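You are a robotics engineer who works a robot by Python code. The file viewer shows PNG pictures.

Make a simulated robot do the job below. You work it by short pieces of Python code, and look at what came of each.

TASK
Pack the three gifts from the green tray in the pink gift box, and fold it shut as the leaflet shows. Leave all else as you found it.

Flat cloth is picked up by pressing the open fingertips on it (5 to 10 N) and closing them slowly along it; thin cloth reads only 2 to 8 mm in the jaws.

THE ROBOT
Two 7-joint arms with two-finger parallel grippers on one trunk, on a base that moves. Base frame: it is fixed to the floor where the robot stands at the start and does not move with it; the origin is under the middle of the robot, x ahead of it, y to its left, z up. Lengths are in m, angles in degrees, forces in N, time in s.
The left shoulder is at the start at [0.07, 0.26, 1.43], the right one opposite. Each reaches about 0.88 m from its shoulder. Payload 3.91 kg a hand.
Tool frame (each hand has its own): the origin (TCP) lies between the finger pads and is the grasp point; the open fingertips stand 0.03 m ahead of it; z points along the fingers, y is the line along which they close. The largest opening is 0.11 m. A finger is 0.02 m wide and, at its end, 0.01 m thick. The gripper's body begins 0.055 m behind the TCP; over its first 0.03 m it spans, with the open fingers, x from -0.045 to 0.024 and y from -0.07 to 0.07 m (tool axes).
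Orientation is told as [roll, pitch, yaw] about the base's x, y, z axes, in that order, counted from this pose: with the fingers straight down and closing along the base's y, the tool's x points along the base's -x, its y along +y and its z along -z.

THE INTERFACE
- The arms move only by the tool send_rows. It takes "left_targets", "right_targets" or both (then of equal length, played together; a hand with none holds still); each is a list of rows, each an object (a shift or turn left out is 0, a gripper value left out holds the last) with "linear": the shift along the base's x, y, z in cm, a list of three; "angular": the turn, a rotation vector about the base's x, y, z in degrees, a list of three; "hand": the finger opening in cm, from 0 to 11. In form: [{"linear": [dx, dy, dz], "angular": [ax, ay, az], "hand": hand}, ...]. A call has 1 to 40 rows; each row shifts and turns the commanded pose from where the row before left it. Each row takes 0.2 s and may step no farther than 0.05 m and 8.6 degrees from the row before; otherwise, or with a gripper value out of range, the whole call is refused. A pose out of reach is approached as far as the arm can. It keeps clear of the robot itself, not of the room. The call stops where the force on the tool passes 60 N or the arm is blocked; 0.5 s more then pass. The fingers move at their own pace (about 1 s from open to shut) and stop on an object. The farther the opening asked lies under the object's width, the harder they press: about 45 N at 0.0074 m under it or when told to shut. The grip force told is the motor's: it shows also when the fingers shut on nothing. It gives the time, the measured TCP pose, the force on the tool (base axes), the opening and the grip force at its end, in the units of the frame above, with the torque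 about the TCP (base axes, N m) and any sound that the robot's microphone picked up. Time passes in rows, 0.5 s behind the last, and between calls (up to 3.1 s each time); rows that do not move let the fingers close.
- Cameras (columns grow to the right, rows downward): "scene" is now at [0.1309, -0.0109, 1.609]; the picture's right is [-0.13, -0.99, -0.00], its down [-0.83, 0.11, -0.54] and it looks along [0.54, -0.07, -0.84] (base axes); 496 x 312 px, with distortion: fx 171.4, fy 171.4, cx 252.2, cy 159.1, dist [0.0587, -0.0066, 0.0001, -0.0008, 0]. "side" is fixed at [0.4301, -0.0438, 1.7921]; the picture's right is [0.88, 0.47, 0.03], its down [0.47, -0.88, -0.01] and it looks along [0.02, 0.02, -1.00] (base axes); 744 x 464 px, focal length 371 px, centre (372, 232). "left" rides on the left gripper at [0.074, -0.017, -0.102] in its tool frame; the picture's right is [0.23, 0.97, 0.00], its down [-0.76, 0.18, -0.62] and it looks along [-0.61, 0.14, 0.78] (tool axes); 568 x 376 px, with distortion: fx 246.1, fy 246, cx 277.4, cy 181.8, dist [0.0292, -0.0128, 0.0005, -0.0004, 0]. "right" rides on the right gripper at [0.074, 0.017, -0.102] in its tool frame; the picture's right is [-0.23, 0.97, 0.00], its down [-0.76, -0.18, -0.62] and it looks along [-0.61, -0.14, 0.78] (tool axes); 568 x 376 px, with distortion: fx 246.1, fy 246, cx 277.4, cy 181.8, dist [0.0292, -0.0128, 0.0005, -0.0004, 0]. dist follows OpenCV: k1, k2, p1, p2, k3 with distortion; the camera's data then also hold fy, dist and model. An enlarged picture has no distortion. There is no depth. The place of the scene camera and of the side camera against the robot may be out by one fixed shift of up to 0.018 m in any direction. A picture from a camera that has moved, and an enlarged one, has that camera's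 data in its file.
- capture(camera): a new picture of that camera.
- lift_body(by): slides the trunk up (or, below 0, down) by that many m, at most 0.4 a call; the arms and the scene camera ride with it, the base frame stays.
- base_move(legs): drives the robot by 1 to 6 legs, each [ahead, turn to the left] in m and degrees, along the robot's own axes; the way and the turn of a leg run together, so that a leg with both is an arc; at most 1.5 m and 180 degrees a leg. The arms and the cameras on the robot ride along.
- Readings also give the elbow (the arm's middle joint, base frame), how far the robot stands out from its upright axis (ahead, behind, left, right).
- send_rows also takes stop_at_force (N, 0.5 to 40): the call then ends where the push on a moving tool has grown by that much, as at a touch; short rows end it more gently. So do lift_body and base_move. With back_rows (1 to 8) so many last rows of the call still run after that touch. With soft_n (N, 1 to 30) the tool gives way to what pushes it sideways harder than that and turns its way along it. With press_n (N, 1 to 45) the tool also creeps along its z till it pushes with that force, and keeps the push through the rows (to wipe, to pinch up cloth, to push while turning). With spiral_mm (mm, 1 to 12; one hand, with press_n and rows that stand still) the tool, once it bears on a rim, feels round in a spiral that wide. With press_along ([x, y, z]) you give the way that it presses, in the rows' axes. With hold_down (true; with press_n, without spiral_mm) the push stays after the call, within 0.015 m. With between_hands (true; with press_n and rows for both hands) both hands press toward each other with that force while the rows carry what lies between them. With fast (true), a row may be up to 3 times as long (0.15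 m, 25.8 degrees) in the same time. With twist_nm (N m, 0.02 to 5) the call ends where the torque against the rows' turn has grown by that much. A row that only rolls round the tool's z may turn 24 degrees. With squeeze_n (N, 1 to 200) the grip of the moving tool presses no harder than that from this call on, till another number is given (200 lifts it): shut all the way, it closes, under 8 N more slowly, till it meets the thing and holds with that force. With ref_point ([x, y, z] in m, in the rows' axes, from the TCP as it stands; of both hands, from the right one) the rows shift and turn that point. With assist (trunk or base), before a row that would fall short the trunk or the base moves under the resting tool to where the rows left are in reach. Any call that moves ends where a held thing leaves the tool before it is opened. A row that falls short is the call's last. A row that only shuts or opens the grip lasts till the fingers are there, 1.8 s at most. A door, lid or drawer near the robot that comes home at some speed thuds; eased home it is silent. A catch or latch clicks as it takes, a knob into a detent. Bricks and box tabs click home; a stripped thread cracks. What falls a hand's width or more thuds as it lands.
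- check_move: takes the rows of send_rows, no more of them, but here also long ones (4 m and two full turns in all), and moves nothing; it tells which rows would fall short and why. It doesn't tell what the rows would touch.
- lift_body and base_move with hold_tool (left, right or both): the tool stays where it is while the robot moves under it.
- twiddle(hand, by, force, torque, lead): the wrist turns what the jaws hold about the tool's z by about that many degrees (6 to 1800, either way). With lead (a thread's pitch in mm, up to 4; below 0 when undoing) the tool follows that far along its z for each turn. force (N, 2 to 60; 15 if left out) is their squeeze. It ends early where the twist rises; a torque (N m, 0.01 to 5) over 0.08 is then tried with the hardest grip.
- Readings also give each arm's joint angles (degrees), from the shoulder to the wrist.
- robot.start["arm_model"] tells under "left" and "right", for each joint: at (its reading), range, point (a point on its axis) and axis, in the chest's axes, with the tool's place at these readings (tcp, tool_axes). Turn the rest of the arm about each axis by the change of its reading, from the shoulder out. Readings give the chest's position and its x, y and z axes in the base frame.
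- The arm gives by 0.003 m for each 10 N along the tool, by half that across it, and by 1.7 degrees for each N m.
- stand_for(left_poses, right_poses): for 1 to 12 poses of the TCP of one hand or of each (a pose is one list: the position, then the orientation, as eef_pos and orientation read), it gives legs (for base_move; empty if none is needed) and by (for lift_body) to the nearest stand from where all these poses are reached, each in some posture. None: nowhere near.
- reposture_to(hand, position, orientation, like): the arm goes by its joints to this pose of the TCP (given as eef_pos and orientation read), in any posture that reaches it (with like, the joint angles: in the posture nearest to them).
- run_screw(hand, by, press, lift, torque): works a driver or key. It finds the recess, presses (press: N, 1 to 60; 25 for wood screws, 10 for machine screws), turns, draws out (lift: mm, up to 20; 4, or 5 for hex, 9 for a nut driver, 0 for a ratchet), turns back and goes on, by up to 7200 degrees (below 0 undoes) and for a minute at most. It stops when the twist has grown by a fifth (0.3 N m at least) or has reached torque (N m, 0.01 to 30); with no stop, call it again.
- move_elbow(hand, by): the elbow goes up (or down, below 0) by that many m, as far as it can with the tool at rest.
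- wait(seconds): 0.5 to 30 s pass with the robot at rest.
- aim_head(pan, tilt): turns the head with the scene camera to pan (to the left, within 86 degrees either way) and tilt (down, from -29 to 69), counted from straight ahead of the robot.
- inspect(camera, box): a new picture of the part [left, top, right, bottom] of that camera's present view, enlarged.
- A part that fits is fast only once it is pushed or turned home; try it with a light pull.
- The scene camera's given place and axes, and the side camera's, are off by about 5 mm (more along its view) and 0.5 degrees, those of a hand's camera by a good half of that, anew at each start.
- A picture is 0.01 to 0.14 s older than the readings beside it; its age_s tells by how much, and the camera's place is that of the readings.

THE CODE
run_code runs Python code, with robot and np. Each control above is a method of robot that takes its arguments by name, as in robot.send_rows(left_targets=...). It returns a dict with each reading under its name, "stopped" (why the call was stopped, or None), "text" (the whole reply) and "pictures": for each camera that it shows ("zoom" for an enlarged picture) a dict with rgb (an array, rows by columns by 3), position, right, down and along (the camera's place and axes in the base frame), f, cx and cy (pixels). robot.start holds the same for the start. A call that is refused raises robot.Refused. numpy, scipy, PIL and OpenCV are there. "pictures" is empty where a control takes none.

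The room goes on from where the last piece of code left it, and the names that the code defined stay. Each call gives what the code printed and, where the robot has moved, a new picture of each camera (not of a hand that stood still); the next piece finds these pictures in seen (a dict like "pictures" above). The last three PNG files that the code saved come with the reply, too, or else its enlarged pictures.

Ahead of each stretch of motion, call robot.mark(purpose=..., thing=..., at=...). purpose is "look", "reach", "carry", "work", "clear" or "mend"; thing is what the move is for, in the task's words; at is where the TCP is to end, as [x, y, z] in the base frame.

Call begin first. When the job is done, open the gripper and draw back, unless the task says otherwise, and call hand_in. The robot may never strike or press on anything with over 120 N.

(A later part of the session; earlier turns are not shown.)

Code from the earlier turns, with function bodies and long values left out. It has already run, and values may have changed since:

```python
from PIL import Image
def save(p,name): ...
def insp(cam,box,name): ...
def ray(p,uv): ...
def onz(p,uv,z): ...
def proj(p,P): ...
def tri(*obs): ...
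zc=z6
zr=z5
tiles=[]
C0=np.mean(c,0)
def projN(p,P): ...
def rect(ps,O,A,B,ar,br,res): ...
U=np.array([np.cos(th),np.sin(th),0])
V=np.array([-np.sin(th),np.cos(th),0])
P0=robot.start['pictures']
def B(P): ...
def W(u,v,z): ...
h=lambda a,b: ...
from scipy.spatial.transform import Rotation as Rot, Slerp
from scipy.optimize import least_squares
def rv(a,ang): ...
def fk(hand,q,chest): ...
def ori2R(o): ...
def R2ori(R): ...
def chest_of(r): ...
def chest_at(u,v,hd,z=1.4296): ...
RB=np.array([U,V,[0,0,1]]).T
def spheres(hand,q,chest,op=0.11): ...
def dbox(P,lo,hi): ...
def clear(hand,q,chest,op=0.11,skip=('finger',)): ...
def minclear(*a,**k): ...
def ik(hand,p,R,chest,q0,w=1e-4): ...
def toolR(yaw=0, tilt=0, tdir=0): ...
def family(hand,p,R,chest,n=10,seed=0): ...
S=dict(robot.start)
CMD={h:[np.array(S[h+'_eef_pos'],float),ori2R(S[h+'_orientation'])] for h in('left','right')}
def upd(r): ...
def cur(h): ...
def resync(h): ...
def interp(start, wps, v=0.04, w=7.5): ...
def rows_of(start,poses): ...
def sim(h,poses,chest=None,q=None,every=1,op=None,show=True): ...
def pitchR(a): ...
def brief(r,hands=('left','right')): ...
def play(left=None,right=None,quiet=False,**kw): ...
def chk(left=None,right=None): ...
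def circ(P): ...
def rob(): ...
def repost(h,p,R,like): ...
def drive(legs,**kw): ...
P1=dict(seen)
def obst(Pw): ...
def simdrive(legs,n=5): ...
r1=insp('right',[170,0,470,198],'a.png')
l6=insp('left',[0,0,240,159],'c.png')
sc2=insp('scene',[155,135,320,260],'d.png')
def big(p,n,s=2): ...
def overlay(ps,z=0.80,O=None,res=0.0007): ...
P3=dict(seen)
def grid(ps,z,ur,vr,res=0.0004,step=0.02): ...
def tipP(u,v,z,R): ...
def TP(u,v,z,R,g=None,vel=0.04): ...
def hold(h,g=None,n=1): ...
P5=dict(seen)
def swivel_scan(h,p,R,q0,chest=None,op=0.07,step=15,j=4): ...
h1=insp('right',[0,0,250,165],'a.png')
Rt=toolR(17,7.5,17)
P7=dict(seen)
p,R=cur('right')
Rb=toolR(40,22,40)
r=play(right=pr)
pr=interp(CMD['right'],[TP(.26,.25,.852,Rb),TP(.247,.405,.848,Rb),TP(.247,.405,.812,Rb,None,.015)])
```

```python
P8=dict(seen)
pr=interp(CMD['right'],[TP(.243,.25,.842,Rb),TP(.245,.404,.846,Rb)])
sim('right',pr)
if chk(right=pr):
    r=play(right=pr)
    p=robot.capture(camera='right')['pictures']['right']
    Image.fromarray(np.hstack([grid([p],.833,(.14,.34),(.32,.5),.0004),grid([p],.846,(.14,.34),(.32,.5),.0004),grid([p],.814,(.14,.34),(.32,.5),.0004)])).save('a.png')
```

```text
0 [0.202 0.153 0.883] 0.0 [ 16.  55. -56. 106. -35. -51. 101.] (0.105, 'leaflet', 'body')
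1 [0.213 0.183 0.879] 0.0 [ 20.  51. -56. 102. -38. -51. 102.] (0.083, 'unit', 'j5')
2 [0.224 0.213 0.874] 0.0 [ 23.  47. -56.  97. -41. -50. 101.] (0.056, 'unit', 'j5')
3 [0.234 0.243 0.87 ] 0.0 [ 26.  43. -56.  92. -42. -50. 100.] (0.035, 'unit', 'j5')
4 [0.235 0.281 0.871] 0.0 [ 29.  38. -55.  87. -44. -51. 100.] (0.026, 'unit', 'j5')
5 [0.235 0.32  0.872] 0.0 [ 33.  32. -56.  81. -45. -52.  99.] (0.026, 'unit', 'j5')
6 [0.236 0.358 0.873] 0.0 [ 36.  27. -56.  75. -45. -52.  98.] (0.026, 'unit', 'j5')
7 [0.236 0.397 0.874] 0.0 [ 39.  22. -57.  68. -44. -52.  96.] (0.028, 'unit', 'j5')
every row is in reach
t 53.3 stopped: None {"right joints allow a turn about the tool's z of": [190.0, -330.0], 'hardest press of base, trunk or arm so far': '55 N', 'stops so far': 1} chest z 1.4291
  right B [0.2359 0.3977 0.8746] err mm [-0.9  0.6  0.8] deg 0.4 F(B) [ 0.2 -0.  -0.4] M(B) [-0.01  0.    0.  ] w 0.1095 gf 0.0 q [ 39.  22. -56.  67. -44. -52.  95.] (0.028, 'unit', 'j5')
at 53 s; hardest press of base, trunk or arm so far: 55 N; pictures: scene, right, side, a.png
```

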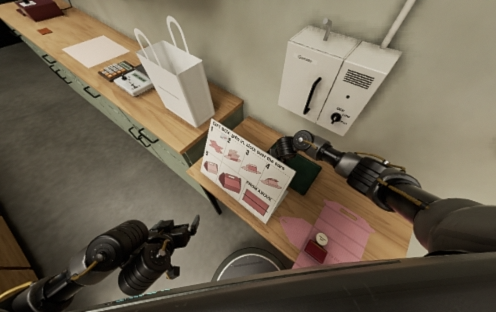

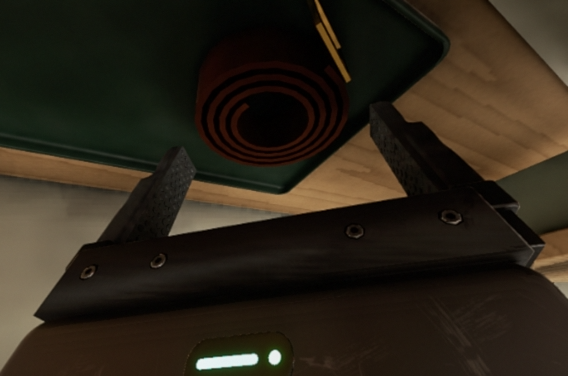

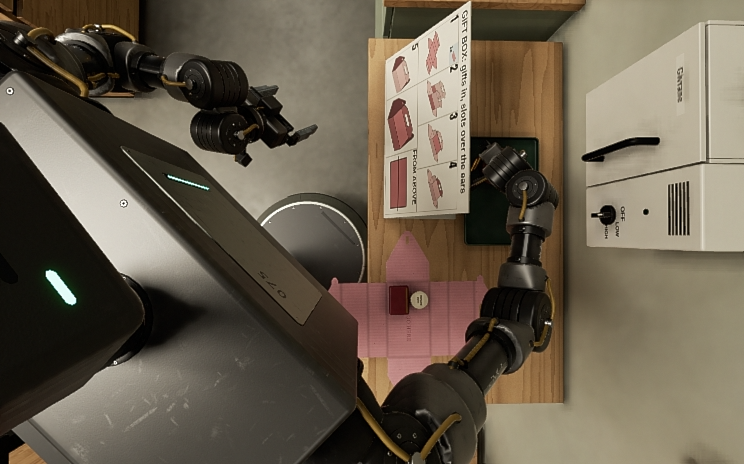

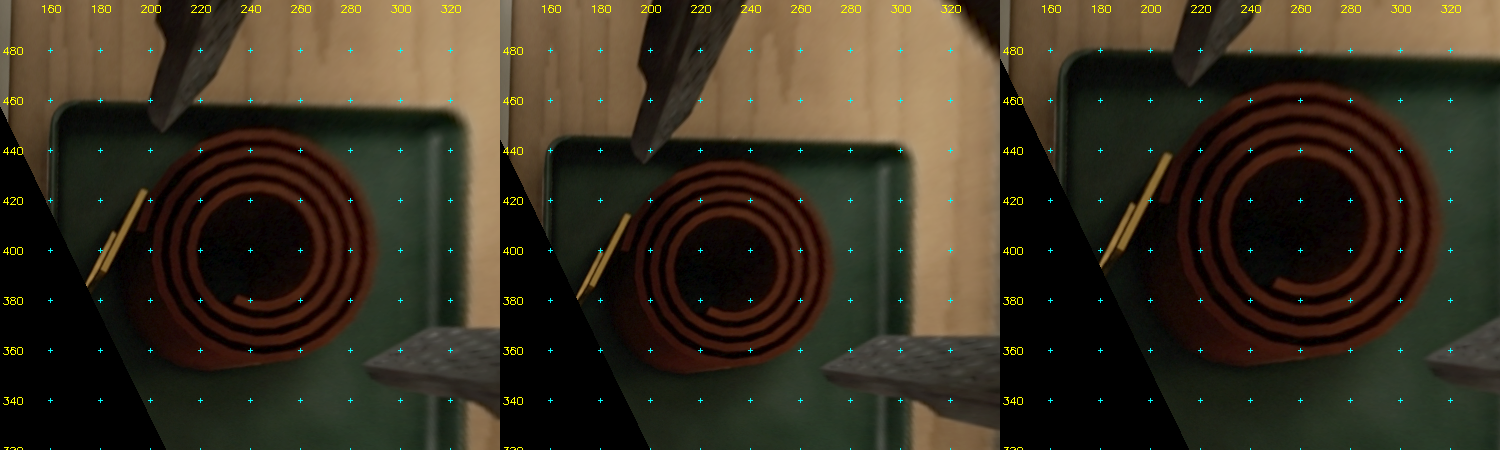

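```python
P9=dict(seen)
pr=interp(CMD['right'],[TP(.2485,.4055,.812,Rb,10.6,.013)])
r=play(right=pr)
if not r['stopped'] and np.linalg.norm(S['right_wrist_force'])<4:
    play(right=hold('right',0),squeeze_n=18)
    p=robot.capture(camera='right')['pictures']['right']
    Image.fromarray(grid([p],.833,(.14,.34),(.32,.5),.0004)).save('a.png')
    pr=interp(CMD['right'],[TP(.245,.40,.835,Rb,None,.02),TP(.24,.25,.84,Rb),TP(.21,.15,.85,Rb)])
    q=sim('right',pr,every=2)
    Rb2=toolR(90,22,90)
    pr2=interp(pr[-1][:2],[TP(.10,-.02,.85,toolR(75,22,75)),TP(.009,-.032,.835,Rb2),TP(.009,-.032,.82,Rb2,None,.015)])
    sim('right',pr2,q=q,every=2)
```

```text
t 54.4 stopped: None {"right joints allow a turn about the tool's z of": [190.0, -330.0], 'hardest press of base, trunk or arm so far': '55 N', 'stops so far': 1} chest z 1.4291
  right B [0.2391 0.3991 0.8404] err mm [-1.1  0.4  0.6] deg 0.4 F(B) [ 0.4 -0.2  0.3] M(B) [ 0.01 -0.    0.  ] w 0.106 gf 0.1 q [ 39.  20. -60.  60. -36. -47.  89.] (0.047, 'leaflet', 'j6')
t 55.6 stopped: None {'left_mean force': [-0.11, 0.23, 0.02], 'right_mean force': [0.02, -0.1, 0.28], "right joints allow a turn about the tool's z of": [190.0, -330.0], 'hardest press of base, trunk or arm so far': '55 N', 'stops so far': 1} chest z 1.4291
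  right B [0.2385 0.3995 0.839 ] err mm [-1.8  0.4 -0.8] deg 0.3 F(B) [ 0.7 -0.3 -0.1] M(B) [-0.01 -0.02  0.01] w 0.0941 gf 16.2 q [ 39.  20. -60.  60. -36. -47.  89.] (0.047, 'leaflet', 'j6')
0 [0.238 0.396 0.851] 0.0 [ 38.  21. -58.  64. -38. -49.  91.] (0.041, 'leaflet', 'j6')
2 [0.235 0.355 0.864] 0.0 [ 35.  27. -56.  74. -43. -52.  96.] (0.033, 'leaflet', 'j6')
4 [0.233 0.28  0.867] 0.0 [ 28.  37. -55.  87. -43. -51.  99.] (0.031, 'unit', 'j5')
6 [0.221 0.209 0.871] 0.0 [ 22.  47. -55.  97. -40. -51. 100.] (0.062, 'unit', 'j5')
8 [0.201 0.143 0.878] 0.0 [ 14.  56. -56. 106. -32. -50.  99.] (0.11, 'unit', 'j6')
0 [0.184 0.114 0.878] 0.0 [ 10.  60. -58. 109. -24. -47.  91.] (0.12, 'table', 'body')
2 [0.149 0.056 0.878] 0.0 [  1.  68. -62. 113. -10. -39.  74.] (0.12, 'table', 'body')
4 [ 0.114 -0.002  0.878] 0.0 [ -7.  74. -66. 115.   3. -30.  58.] (0.12, 'table', 'body')
6 [ 0.068 -0.035  0.873] 0.0 [-13.  74. -70. 115.  11. -26.  44.] (0.115, 'table', 'body')
8 [ 0.009 -0.043  0.863] 0.0 [-17.  71. -73. 116.  15. -26.  30.] (0.105, 'table', 'body')
9 [ 0.009 -0.043  0.848] 0.0 [-16.  69. -73. 113.  15. -25.  30.] (0.09, 'table', 'body')
at 56 s; hardest press of base, trunk or arm so far: 55 N; pictures: scene, right, side, a.png
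```

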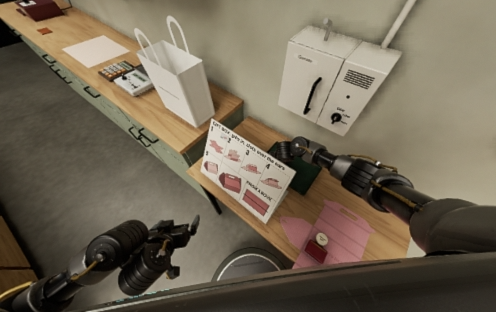

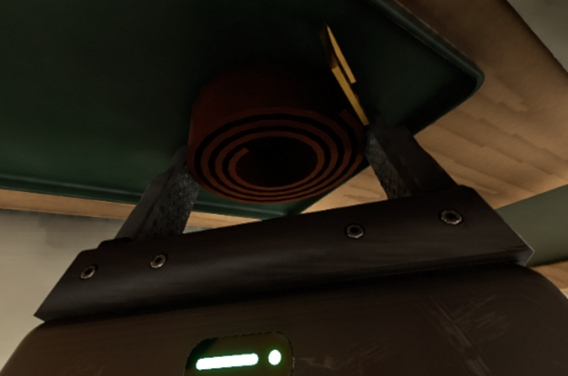

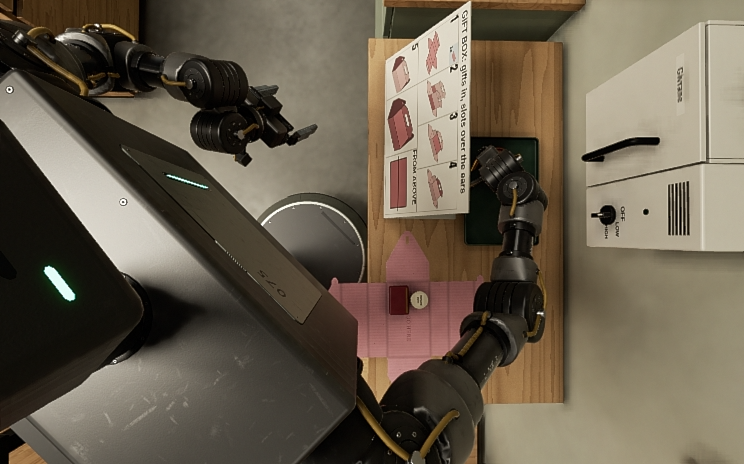

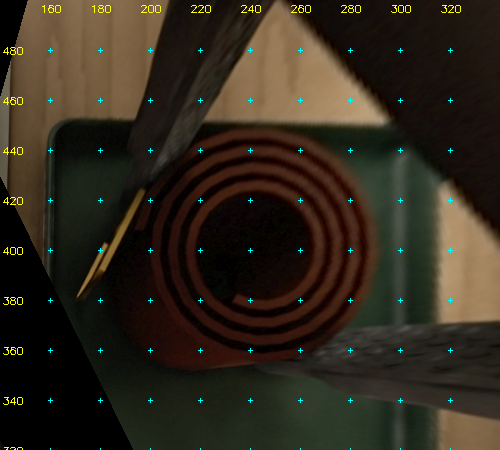

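```python
_ob=obst
def obst(Pw):
    D=_ob(Pw);D['manneq']=np.hypot((Pw-C0)@U+.48,(Pw-C0)@V+.65)-.22;return D
robot.mark(purpose='carry',thing='rolled belt (gift)',at=tipP(.008,-.031,.811,Rb2).tolist())
if chk(right=pr):
    r=play(right=pr)
    if not r['stopped']:
        pr2=interp(CMD['right'],[TP(.10,-.02,.85,toolR(75,22,75)),TP(.008,-.033,.838,Rb2),TP(.008,-.033,.82,Rb2,None,.01)])
        sim('right',pr2,every=5)
        if chk(right=pr2):
            r=play(right=pr2)
            p=robot.capture(camera='right')['pictures']['right']
            z=insp('side',[350,275,474,365],'b.png')
            Image.fromarray(np.hstack([grid([p],.802,(-.1,.1),(-.12,.12),.0004),grid([p],.841,(-.1,.1),(-.12,.12),.0004)])).save('a.png')
```

```text
every row is in reach
t 57.9 stopped: None {"right joints allow a turn about the tool's z of": [180.0, -300.0], 'hardest press of base, trunk or arm so far': '55 N', 'stops so far': 1} chest z 1.43
  right B [0.2005 0.1411 0.8767] err mm [ 0.  -1.9 -1.1] deg 0.2 F(B) [ 0.4 -0.1 -1.8] M(B) [-0.   -0.01 -0.02] w 0.0941 gf 16.7 q [ 15.  56. -57. 106. -32. -50.  99.] (0.112, 'unit', 'j6')
0 [0.184 0.114 0.878] 0.0 [ 11.  60. -59. 109. -24. -47.  91.] (0.12, 'table', 'body')
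5 [ 0.097 -0.031  0.878] 0.0 [ -9.  76. -70. 114.   8. -26.  51.] (0.12, 'table', 'body')
10 [ 0.008 -0.044  0.848] 0.0 [-15.  69. -74. 113.  15. -25.  30.] (0.09, 'table', 'body')
every row is in reach
t 60.6 stopped: None {"right joints allow a turn about the tool's z of": [140.0, -200.0], 'hardest press of base, trunk or arm so far': '55 N', 'stops so far': 1} chest z 1.4281
  right B [ 0.0066 -0.0437  0.847 ] err mm [-1.5 -0.2 -0.8] deg 0.5 F(B) [ 0.   1.3 -0.8] M(B) [-0.   -0.04 -0.01] w 0.0941 gf 16.0 q [-15.  69. -75. 113.  16. -25.  30.] (0.088, 'table', 'body')
at 61 s; hardest press of base, trunk or arm so far: 55 N; pictures: scene, right, side, b.png, a.png
```

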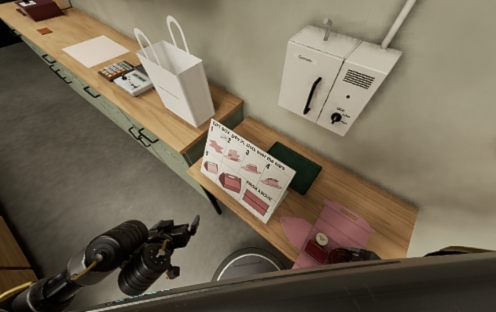

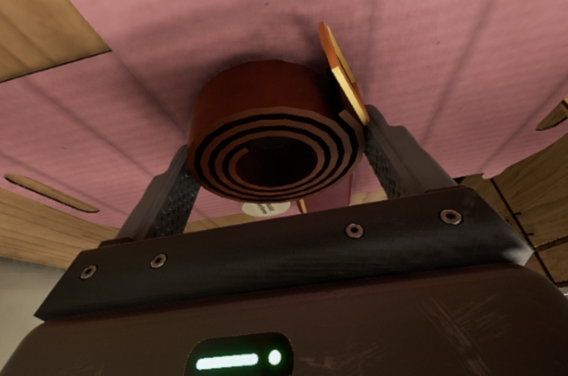

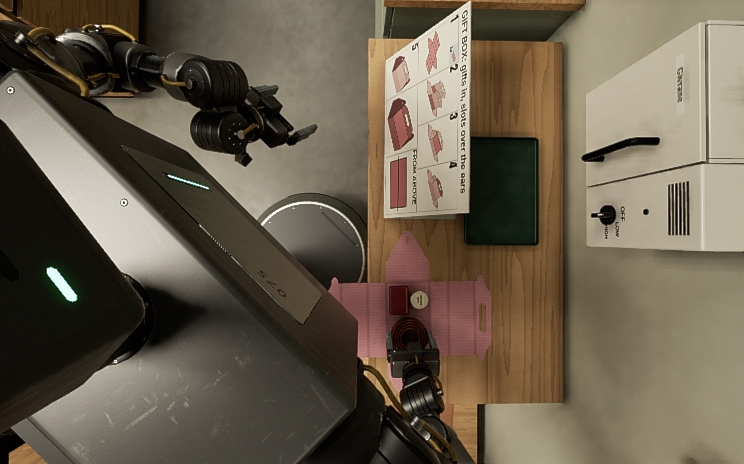

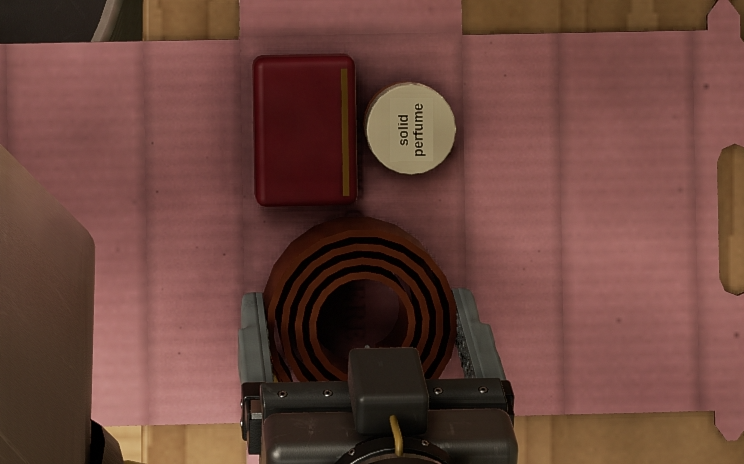

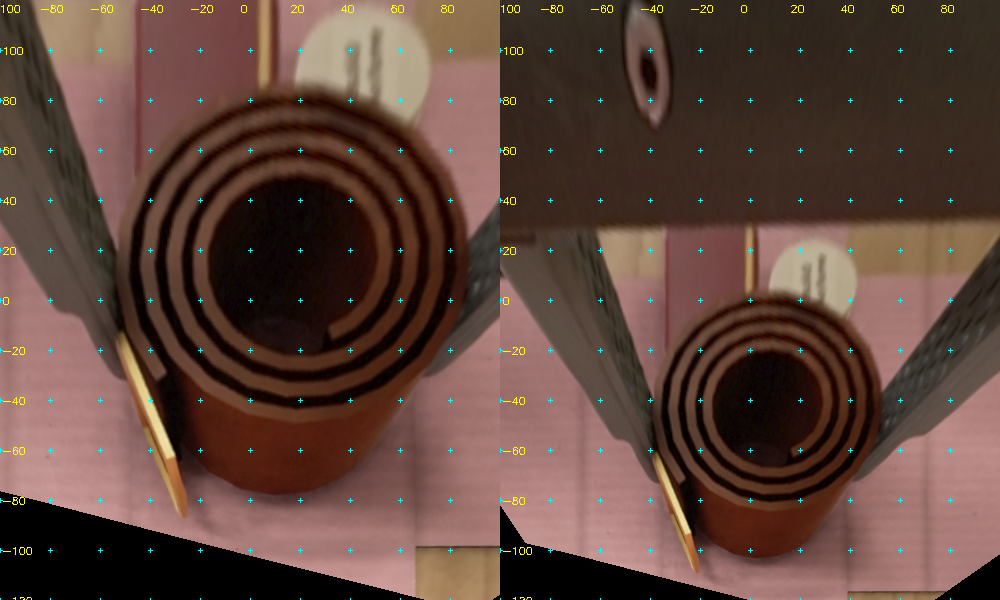

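```python
P10=dict(seen)
pr=interp(CMD['right'],[TP(.009,-.031,.806,Rb2,None,.003)])
r=play(right=pr,stop_at_force=3.5)
p,R=cur('right');print('tip',B(p+.03*R[:,2]))
robot.mark(purpose='clear',thing='rolled belt (gift)',at=tipP(.02,-.03,.87,Rb2).tolist())
play(right=hold('right',10.8),quiet=True)
r=play(right=interp(CMD['right'],[TP(.009,-.031,.87,Rb2,None,.03)]))
z=insp('side',[350,275,474,365],'b.png')
```

```text
t 62.1 stopped: stopped in row 5 (right hand): the force on the tool changed by as much as was asked; the commanded pose now lies on the row's line, as far along as the tool got {"right joints allow a turn about the tool's z of": [140.0, -200.0], 'hardest press of base, trunk or arm so far': '55 N', 'stops so far': 1, 'stopped in row 5 (right hand)': "the force on the tool changed by as much as was asked; the commanded pose now lies on the row's line, as far along as the tool got"} chest z 1.428
  right B [ 0.0086 -0.0424  0.8378] err mm [0. 0. 0.] deg 0.0 F(B) [ 1.2 -0.8 -0.1] M(B) [0.   0.01 0.03] w 0.0941 gf 15.9 q [-14.  68. -75. 111.  15. -25.  30.] (0.079, 'table', 'body')
tip [ 0.0088 -0.0311  0.81  ]
t 63.7 stopped: None {"right joints allow a turn about the tool's z of": [140.0, -200.0], 'hardest press of base, trunk or arm so far': '55 N', 'stops so far': 1} chest z 1.4281
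  right B [ 0.0092 -0.0422  0.8986] err mm [0.2 0.2 0.8] deg 0.6 F(B) [ 0.5 -0.4  0.3] M(B) [-0.03  0.01 -0.03] w 0.1084 gf 0.0 q [-16.  76. -74. 123.  16. -29.  30.] (0.141, 'table', 'body')
at 64 s; hardest press of base, trunk or arm so far: 55 N; pictures: scene, right, side, b.png
```

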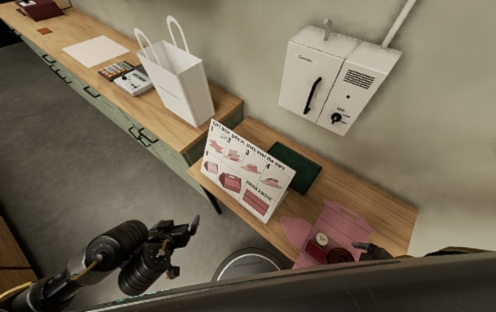

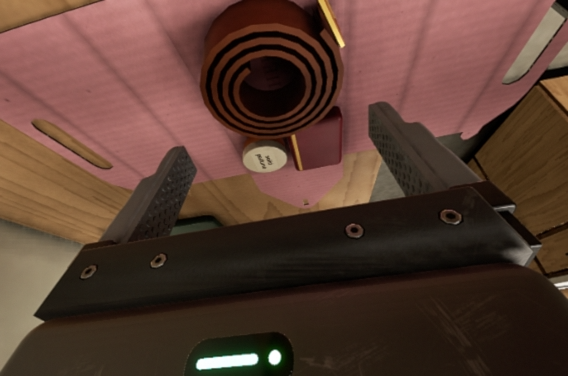

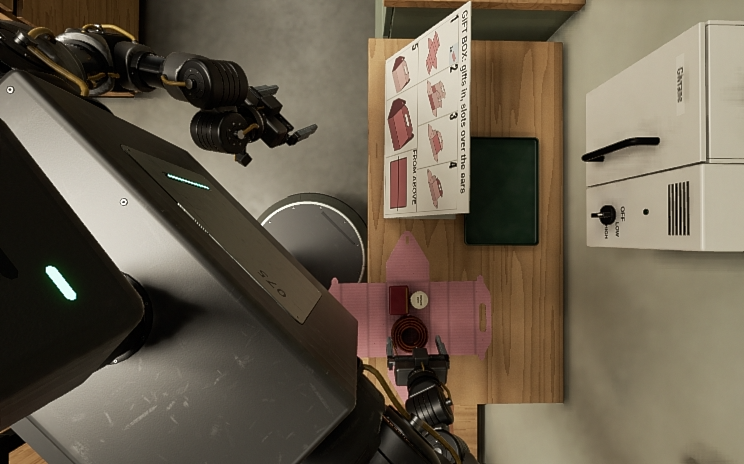

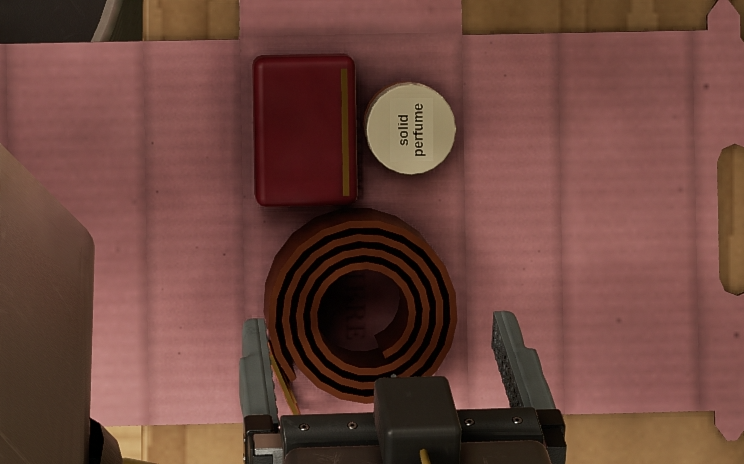

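```python
P11=dict(seen)
from scipy.ndimage import map_coordinates, gaussian_filter
def pinkness(p):
    a=np.asarray(p['rgb']).astype(float)+3
    return a[...,2]/a[...,1]
# outline segments (blank coordinates, one quadrant), as functions of the measures
def segs(d):
    a,b,ha,ha2,hb=d
    q=[((a,.106),(a,.147)),((.063,b),(.182,b)),((ha,0),(ha,.05)),((ha2,0),(ha2,.03)),((hb,0),(hb,.03))]
    out=[]
    for i,(s,e) in enumerate(q):
        n=[(1,0),(0,1),(1,0),(-1,0),(1,0)][i]
        for su in(1,-1):
            for sv in(1,-1): out.append((np.array(s)*[su,sv],np.array(e)*[su,sv],np.array(n)*[su,sv]))
    return out
D0=np.array([.0578,.099,.223,.209,.190])
def corr(p,c):
    Rm=np.array([p['right'],p['down'],p['along']]).T;q=dict(p)
    q['position']=np.array(p['position'])+Rm@c[:3];R2=Rm@Rot.from_rotvec(c[3:]).as_matrix()
    q['right'],q['down'],q['along']=R2.T;return q
def bl2w(pts,x):
    c,s=np.cos(x[2]),np.sin(x[2]);u=x[0]+c*pts[:,0]-s*pts[:,1];v=x[1]+s*pts[:,0]+c*pts[:,1]
    P=C0+u[:,None]*U+v[:,None]*V;P[:,2]=x[3];return P
views=[('right',p) for p in[zr,r1,P3['right'],P5['right'],h1,P7['right'],P8['right'],P10['right'],P11['right']]]+[('left',p) for p in[P0['left'],P1['left'],l6]]+[('side',t) for t in tiles]+[('scene',zc),('scene',sc2)]
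CAL={k:np.zeros(6) for k in('right','left','side','scene')};X=np.array([.007,.001,0,.802]);D=D0.copy()
ts=np.linspace(.05,.95,8)
def collect(rng):
    obs=[]
    for vi,(cam,p) in enumerate(views):
        pk=gaussian_filter(pinkness(p),0.6);pc=corr(p,CAL[cam]);H,Wd=pk.shape
        for si,(s,e,n) in enumerate(segs(D)):
            if abs(s[0])>.11 and s[0]<0: continue
            for t in ts:
                c=s+(e-s)*t
                if c[0]<-.11: continue
                nw=n[0]*U+n[1]*V;cw=bl2w(c[None],X)[0];dv=pc['position']-cw
                if dv@nw/dv[2]>0.12: continue   # only edges whose cut face is hidden
                o=np.linspace(-rng,rng,121);x,y,w=projN(pc,bl2w(c+o[:,None]*n,X))
                if w.min()<0.03 or x.min()<2 or y.min()<2 or x.max()>Wd-3 or y.max()>H-3: continue
                if np.linalg.norm(dv)/w.mean()>2: continue
                pr_=map_coordinates(pk,[y,x],order=1);a,b=pr_[:10].mean(),pr_[-10:].mean()
                if not(.92<a<1.25 and .4<b<.78):continue
                cr=np.where((pr_[:-1]>(a+b)/2)!=(pr_[1:]>(a+b)/2))[0]
                if len(cr)!=1:continue
                i=cr[0];obs.append((vi,si,t,(x[i]+x[i+1])/2,(y[i]+y[i+1])/2))
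    return obs
names=['right','left','side','scene']
for it,rng in enumerate((.012,.006,.004)):
    obs=collect(rng)
    loc=[]
    for vi,si,t,x,y in obs:
        p=views[vi][1];o,d=ray(p,(x,y));loc.append(np.array([p['right'],p['down'],p['along']])@d)
    loc=np.array(loc);VI=np.array([o[0] for o in obs]);SI=np.array([o[1] for o in obs])
    def res(z,raw=False):
        X=z[:4];D=z[4:9];sg=segs(D);Sx=np.array([s[0] for s in sg])[SI];N=np.array([s[2] for s in sg])[SI];r=np.zeros(len(obs))
        for vi,(cam,p) in enumerate(views):
            m=VI==vi;k=names.index(cam);pc=corr(p,z[9+6*k:15+6*k]);d=loc[m]@np.array([pc['right'],pc['down'],pc['along']])
            P=pc['position']+d*((X[3]-pc['position'][2])/d[:,2])[:,None];u=(P-C0)@U-X[0];v=(P-C0)@V-X[1];c,s=np.cos(X[2]),np.sin(X[2])
            r[m]=((np.c_[c*u+s*v,-s*u+c*v]-Sx[m])*N[m]).sum(1)
        if raw:return r
        sig=np.r_[[.002]*3,[.004]*3,[.002]*3,[.004]*3,[.01]*3,[.008]*3,[.01]*3,[.008]*3]
        return np.r_[r/.001,z[9:]/sig,(D-D0)/.003]
    s=least_squares(res,np.r_[X,D,np.concatenate([CAL[n] for n in names])],loss='soft_l1',x_scale=.003)
    X,D=s.x[:4],s.x[4:9]
    for k,n in enumerate(names):CAL[n]=s.x[9+6*k:15+6*k]
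    rr=res(s.x,True);print(len(obs),X,D,'rms mm',np.sqrt(np.mean(rr**2))*1000)
print(CAL);print([(views[v][0],int((VI==v).sum()),round(float(np.sqrt(np.mean(rr[VI==v]**2))*1000),2)) for v in set(VI)])
print('sd',np.sqrt(np.diag(np.linalg.inv(s.jac.T@s.jac)))[:15])
hc=corr(h1,CAL['right']);a=onz(hc,(150,177.5),X[3]);g=np.asarray(h1['rgb'])[170:186,150].astype(int);print(g[:,0],B(a),B(hc['position']),[proj(hc,a-[0,0,t]) for t in(0,.001,.002)])
```

```text
593 [0.0073 0.0028 0.0053 0.8024] [0.0578 0.0989 0.223  0.209  0.1901] rms mm 0.5195884773111917
612 [0.0068 0.0032 0.0046 0.8017] [0.0577 0.0987 0.2227 0.209  0.19  ] rms mm 0.4819397393679765
558 [0.0062 0.0035 0.0013 0.802 ] [0.0576 0.0986 0.2221 0.209  0.1895] rms mm 0.34715877358134034
{'right': array([ 0.0042,  0.0009,  0.0003,  0.0002, -0.0031,  0.0032]), 'left': array([-0.0012, -0.0032,  0.0012, -0.0001,  0.002 , -0.0003]), 'side': array([ 0.0032,  0.0004,  0.0056,  0.002 ,  0.0026, -0.0045]), 'scene': array([ 0.0129,  0.0025,  0.0181,  0.0047, -0.0169, -0.0072])}
[('right', 32, 0.48), ('right', 38, 0.42), ('right', 11, 0.38), ('right', 9, 0.34), ('right', 33, 0.42), ('right', 20, 0.85), ('right', 13, 0.24), ('right', 34, 0.6), ('right', 46, 0.27), ('left', 15, 0.21), ('left', 2, 0.19), ('left', 42, 0.32), ('side', 10, 0.07), ('side', 20, 0.08), ('side', 39, 0.05), ('side', 55, 0.07), ('side', 16, 0.07), ('side', 26, 0.07), ('scene', 51, 0.25), ('scene', 46, 0.33)]
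sd [0.0003 0.0003 0.0014 0.0007 0.0002 0.0002 0.0003 0.003  0.0003 0.0006
 0.0006 0.0004 0.0011 0.0012 0.0009]
[ 95  93  88  82  76  75  50  28  23  51 115 148 144 146 144 144] [0.2142 0.0064 0.802 ] [0.0924 0.1028 0.9704] [array([150.0247, 177.4365]), array([151.8149, 175.869 ]), array([153.5909, 174.314 ])]
at 64 s; hardest press of base, trunk or arm so far: 55 N; pictures: none, as the robot has not moved
```

```python
BX=np.array([.0062,.0035]);ZB=.801
def RV(a,side=0): # closing along U; fingers lean by a toward +U; side: lean about the closing axis toward +V
    return RB@rv([0,-1,0],np.radians(a))@RB.T@toolR(90,side,90)
pr=interp(CMD['right'],[TP(BX[0]+.21,BX[1],.85,RV(0),2.2),TP(BX[0]+.216,BX[1],.808,RV(0),None,.02)])
q=sim('right',pr,every=3)
arc=[TP(BX[0]+.0576+.1584*np.cos(np.radians(a)),BX[1],ZB+.1584*np.sin(np.radians(a)),RV(a))[:3] for a in range(0,91,10)]
sim('right',arc,q=q)
chk(right=pr+arc[:8])
if chk(right=pr):
    robot.mark(purpose='reach',thing='far handle of the gift box',at=tipP(BX[0]+.216,BX[1],.80,RV(0)).tolist())
    r=play(right=pr)
    z=insp('right',[190,70,370,190],'a.png');big(z,'a.png')
    Image.fromarray(np.hstack([grid([z],.802,(.18,.26),(-.04,.06),.00015,.01),grid([z],.808,(.18,.26),(-.04,.06),.00015,.01)])).save('b.png')
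```

```text
0 [ 0.044 -0.035  0.895] 0.0 [-10.  77. -72. 122.   5. -31.  38.] (0.138, 'table', 'body')
3 [ 0.147 -0.012  0.886] 0.0 [ 10.  74. -65. 112. -34. -30.  58.] (0.131, 'table', 'body')
6 [0.218 0.003 0.866] 0.0 [ 22.  66. -64.  97. -52. -26.  59.] (0.11, 'wall', 'j5')
8 [0.222 0.003 0.838] 0.0 [ 21.  63. -65.  91. -48. -25.  55.] (0.082, 'table', 'body')
0 [0.222 0.003 0.831] 0.0 [ 21.  62. -65.  89. -48. -25.  54.] (0.075, 'table', 'body')
1 [0.215 0.004 0.858] 0.0 [ 17.  66. -66. 102. -41. -39.  57.] (0.093, 'table', 'body')
2 [0.202 0.004 0.883] 0.0 [ 14.  69. -68. 111. -31. -54.  55.] (0.107, 'table', 'body')
3 [0.186 0.003 0.906] 0.0 [ 13.  70. -79. 119.   3. -69.  34.] (0.117, 'table', 'body')
4 [0.166 0.004 0.926] 0.0 [-18.  47. -52. 121.  82. -62. -60.] (0.122, 'table', 'body')
5 [0.143 0.003 0.942] 0.0 [-30.  31. -36. 123.  82. -43. -78.] (0.123, 'table', 'body')
6 [0.117 0.003 0.953] 0.0 [-34.  24. -36. 122.  82. -26. -80.] (0.118, 'table', 'body')
7 [0.09  0.003 0.96 ] 0.0 [-37.  19. -37. 117.  82. -10. -77.] (0.109, 'table', 'body')
8 [0.062 0.004 0.962] 0.0 [-39.  13. -36. 109.  82.   6. -72.] (0.096, 'table', 'body')
9 [0.034 0.004 0.959] 0.0 [-40.   6. -32.  98.  82.  21. -65.] (0.078, 'table', 'body')
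every row is in reach
every row is in reach
t 66.4 stopped: None {"right joints allow a turn about the tool's z of": [150.0, -240.0], 'hardest press of base, trunk or arm so far': '55 N', 'stops so far': 1} chest z 1.4281
  right B [0.2216 0.0021 0.8382] err mm [ 0.2 -1.5  0.2] deg 0.2 F(B) [ 0.1  0.3 -0.4] M(B) [-0.01  0.03 -0.01] w 0.0603 gf 0.0 q [ 19.  63. -63.  91. -49. -26.  54.] (0.081, 'table', 'body')
at 66 s; hardest press of base, trunk or arm so far: 55 N; pictures: scene, right, side, a.png, b.png
```

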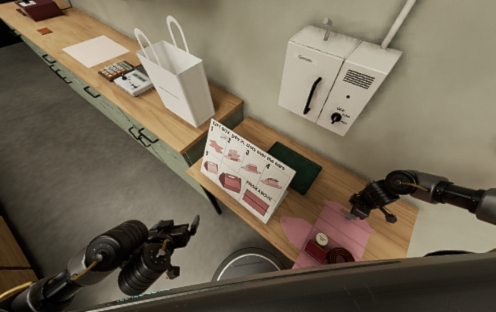

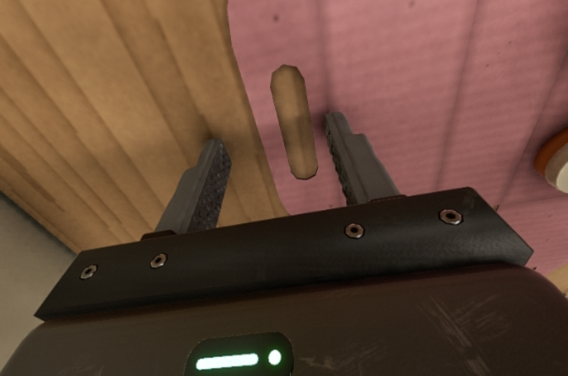

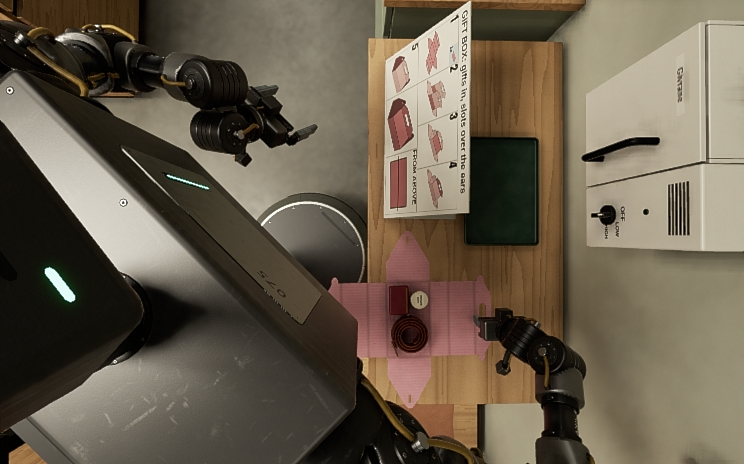

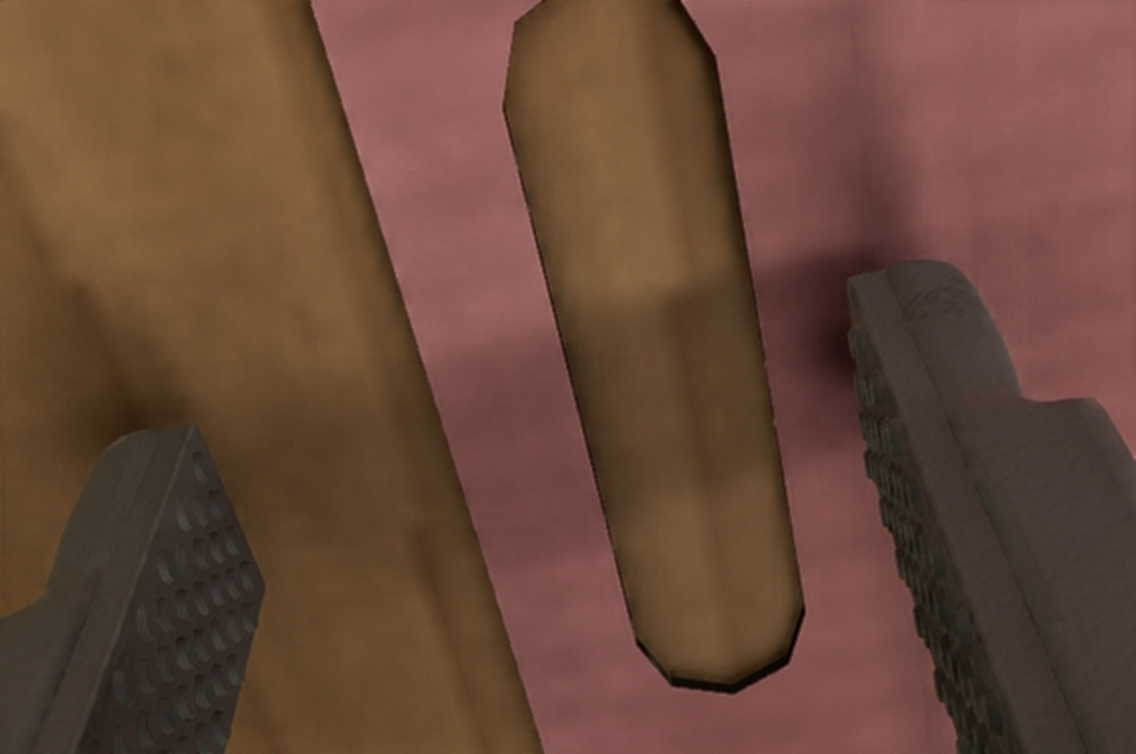

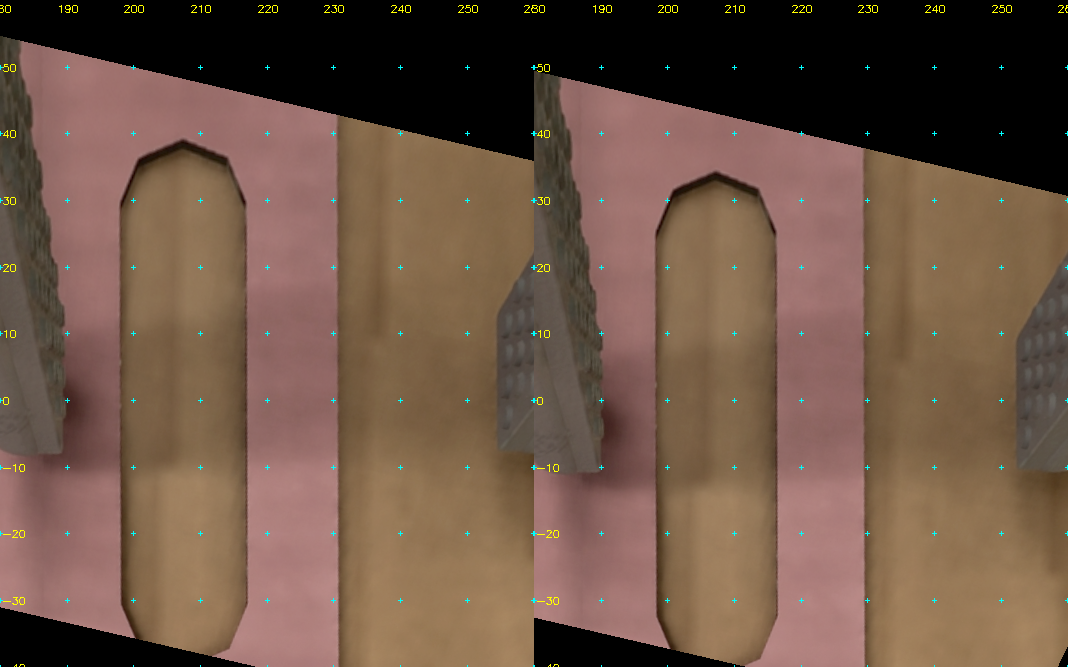

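```python
BX=np.array([.008,.002])
r=play(right=[TP(.2242,.0035,.8065,RV(0),2.1)[:3]]*3,squeeze_n=200)
if S['right_gripper_width']<0.024:
    r=play(right=interp(CMD['right'],[TP(.2242,.0035,.796,RV(0),None,.0015)]),stop_at_force=3)
    p,R=cur('right');print('tip',B(p+.03*R[:,2]))
z=insp('right',[220,85,340,165],'a.png');big(z,'a.png')
Image.fromarray(grid([z],.802,(.18,.26),(-.04,.06),.00015,.01)).save('b.png')
```

```text
t 68.8 stopped: None {'left_mean force': [0.12, 0.09, -0.16], 'right_mean force': [0.21, 0.12, 0.19], "right joints allow a turn about the tool's z of": [150.0, -240.0], 'hardest press of base, trunk or arm so far': '55 N', 'stops so far': 1} chest z 1.4281
  right B [0.2233 0.0038 0.8372] err mm [-1.  -0.2  0.7] deg 0.2 F(B) [-0.1  0.9 -0.2] M(B) [-0.01  0.03 -0.02] w 0.0213 gf 0.1 q [ 20.  63. -63.  90. -50. -25.  54.] (0.081, 'table', 'body')
t 70.7 stopped: stopped in row 7 (right hand): the force on the tool changed by as much as was asked; the commanded pose now lies on the row's line, as far along as the tool got {"right joints allow a turn about the tool's z of": [130.0, -240.0], 'hardest press of base, trunk or arm so far': '55 N', 'stops so far': 1, 'stopped in row 7 (right hand)': "the force on the tool changed by as much as was asked; the commanded pose now lies on the row's line, as far along as the tool got"} chest z 1.428
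  right B [0.2246 0.0025 0.8304] err mm [0. 0. 0.] deg 0.0 F(B) [ 0.2 -0.5  0.8] M(B) [0.   0.   0.03] w 0.0213 gf 0.0 q [ 20.  62. -63.  88. -49. -25.  53.] (0.073, 'table', 'body')
tip [0.2245 0.0025 0.8004]
at 71 s; hardest press of base, trunk or arm so far: 55 N; pictures: scene, right, side, a.png, b.png
```

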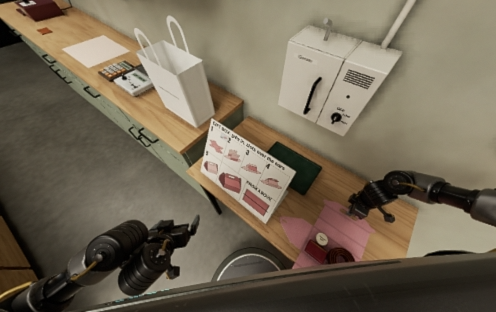

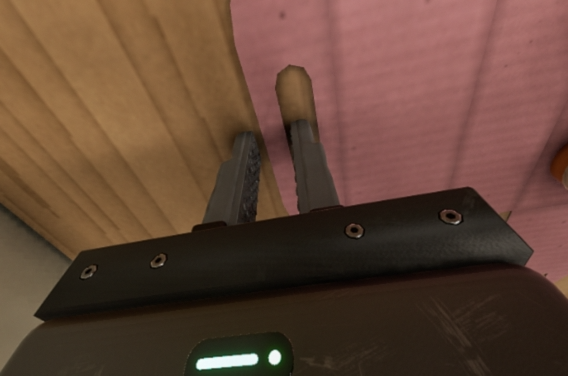

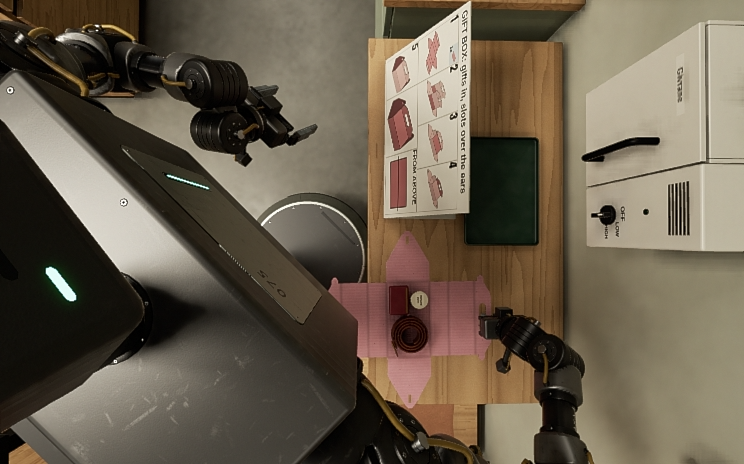

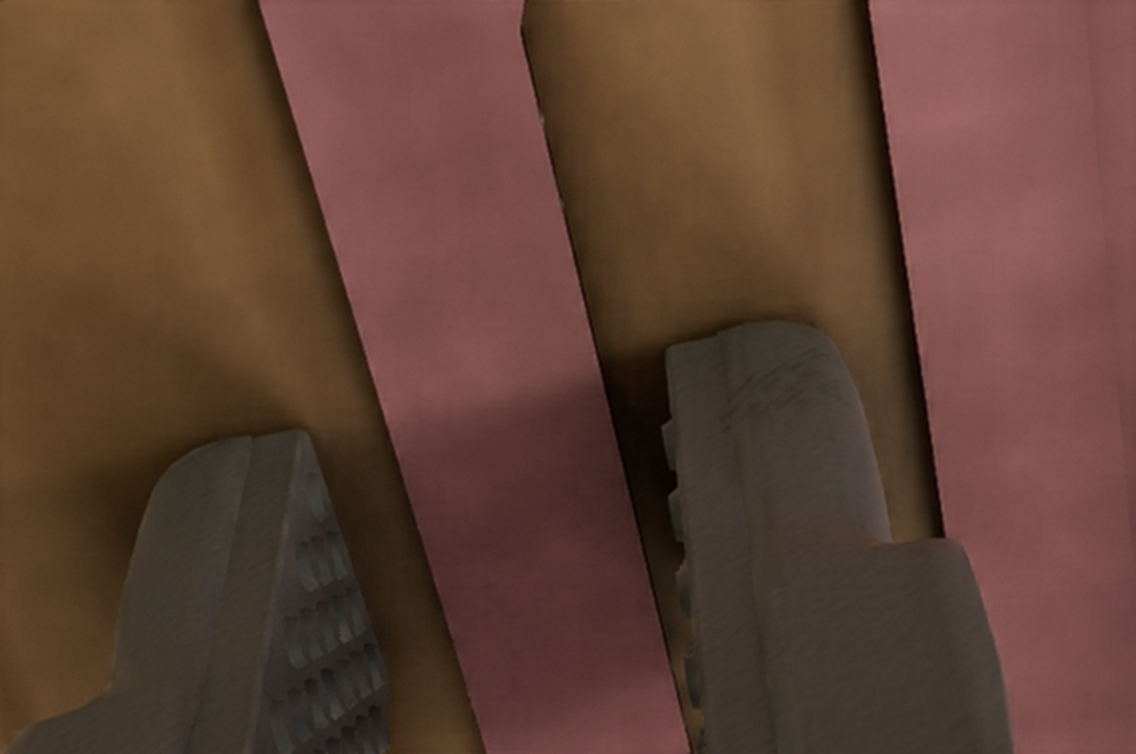

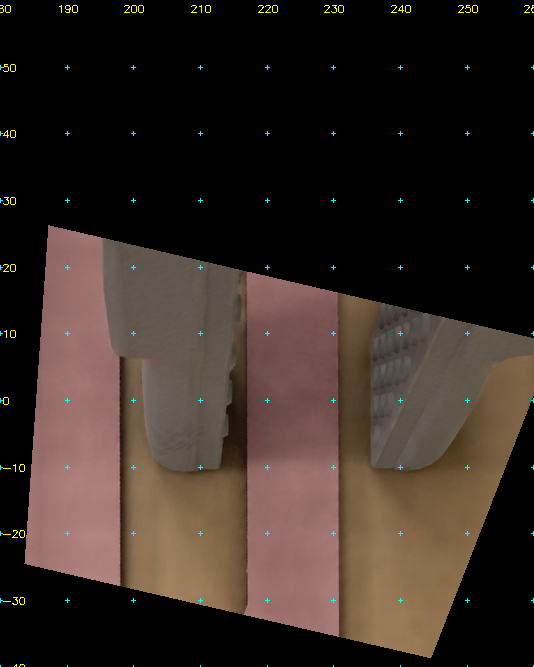

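```python
robot.mark(purpose='work',thing='far wall of the gift box',at=tipP(.12,.003,.95,RV(70)).tolist())
r=play(right=[TP(.2243,.0025,.7997,RV(0))[:3]],quiet=True)
r=play(right=hold('right',0),squeeze_n=10)
def farP(a,rad=.1587,rot=None,v=.0025):
    a_=np.radians(a);return TP(BX[0]+.0576+rad*np.cos(a_)+.001*np.sin(a_),v,ZB+rad*np.sin(a_)-.001*np.cos(a_),RV(a if rot is None else rot))[:3]
if S['right_gripper_width']>0.008:
    r=play(right=[farP(a) for a in(2,5,9,13,17,20)])
z=insp('scene',[290,180,400,270],'a.png');big(z,'a.png')
z=insp('side',[370,265,510,365],'b.png')
```

```text
t 72.4 stopped: None {'left_mean force': [0.03, -0.12, -0.22], 'right_mean force': [-0.05, -0.14, 0.32], "right joints allow a turn about the tool's z of": [130.0, -240.0], 'hardest press of base, trunk or arm so far': '55 N', 'stops so far': 1} chest z 1.4281
  right B [0.2233 0.0034 0.8305] err mm [-1.3  0.3  0.8] deg 0.2 F(B) [-0.3 -0.3  1. ] M(B) [-0.01 -0.02 -0.01] w 0.0127 gf 11.6 q [ 19.  62. -63.  88. -49. -25.  53.] (0.073, 'table', 'body')
t 74.2 stopped: None {"right joints allow a turn about the tool's z of": [270.0, -240.0], 'hardest press of base, trunk or arm so far': '55 N', 'stops so far': 1} chest z 1.4281
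  right B [0.2034 0.0038 0.8835] err mm [-1.9  0.4  1. ] deg 0.1 F(B) [-0.  -0.7 -0.2] M(B) [-0.06 -0.   -0.03] w 0.0126 gf 11.5 q [ 12.  68. -64. 111. -32. -54.  55.] (0.106, 'table', 'body')
at 74 s; hardest press of base, trunk or arm so far: 55 N; pictures: scene, right, side, a.png, b.png
```

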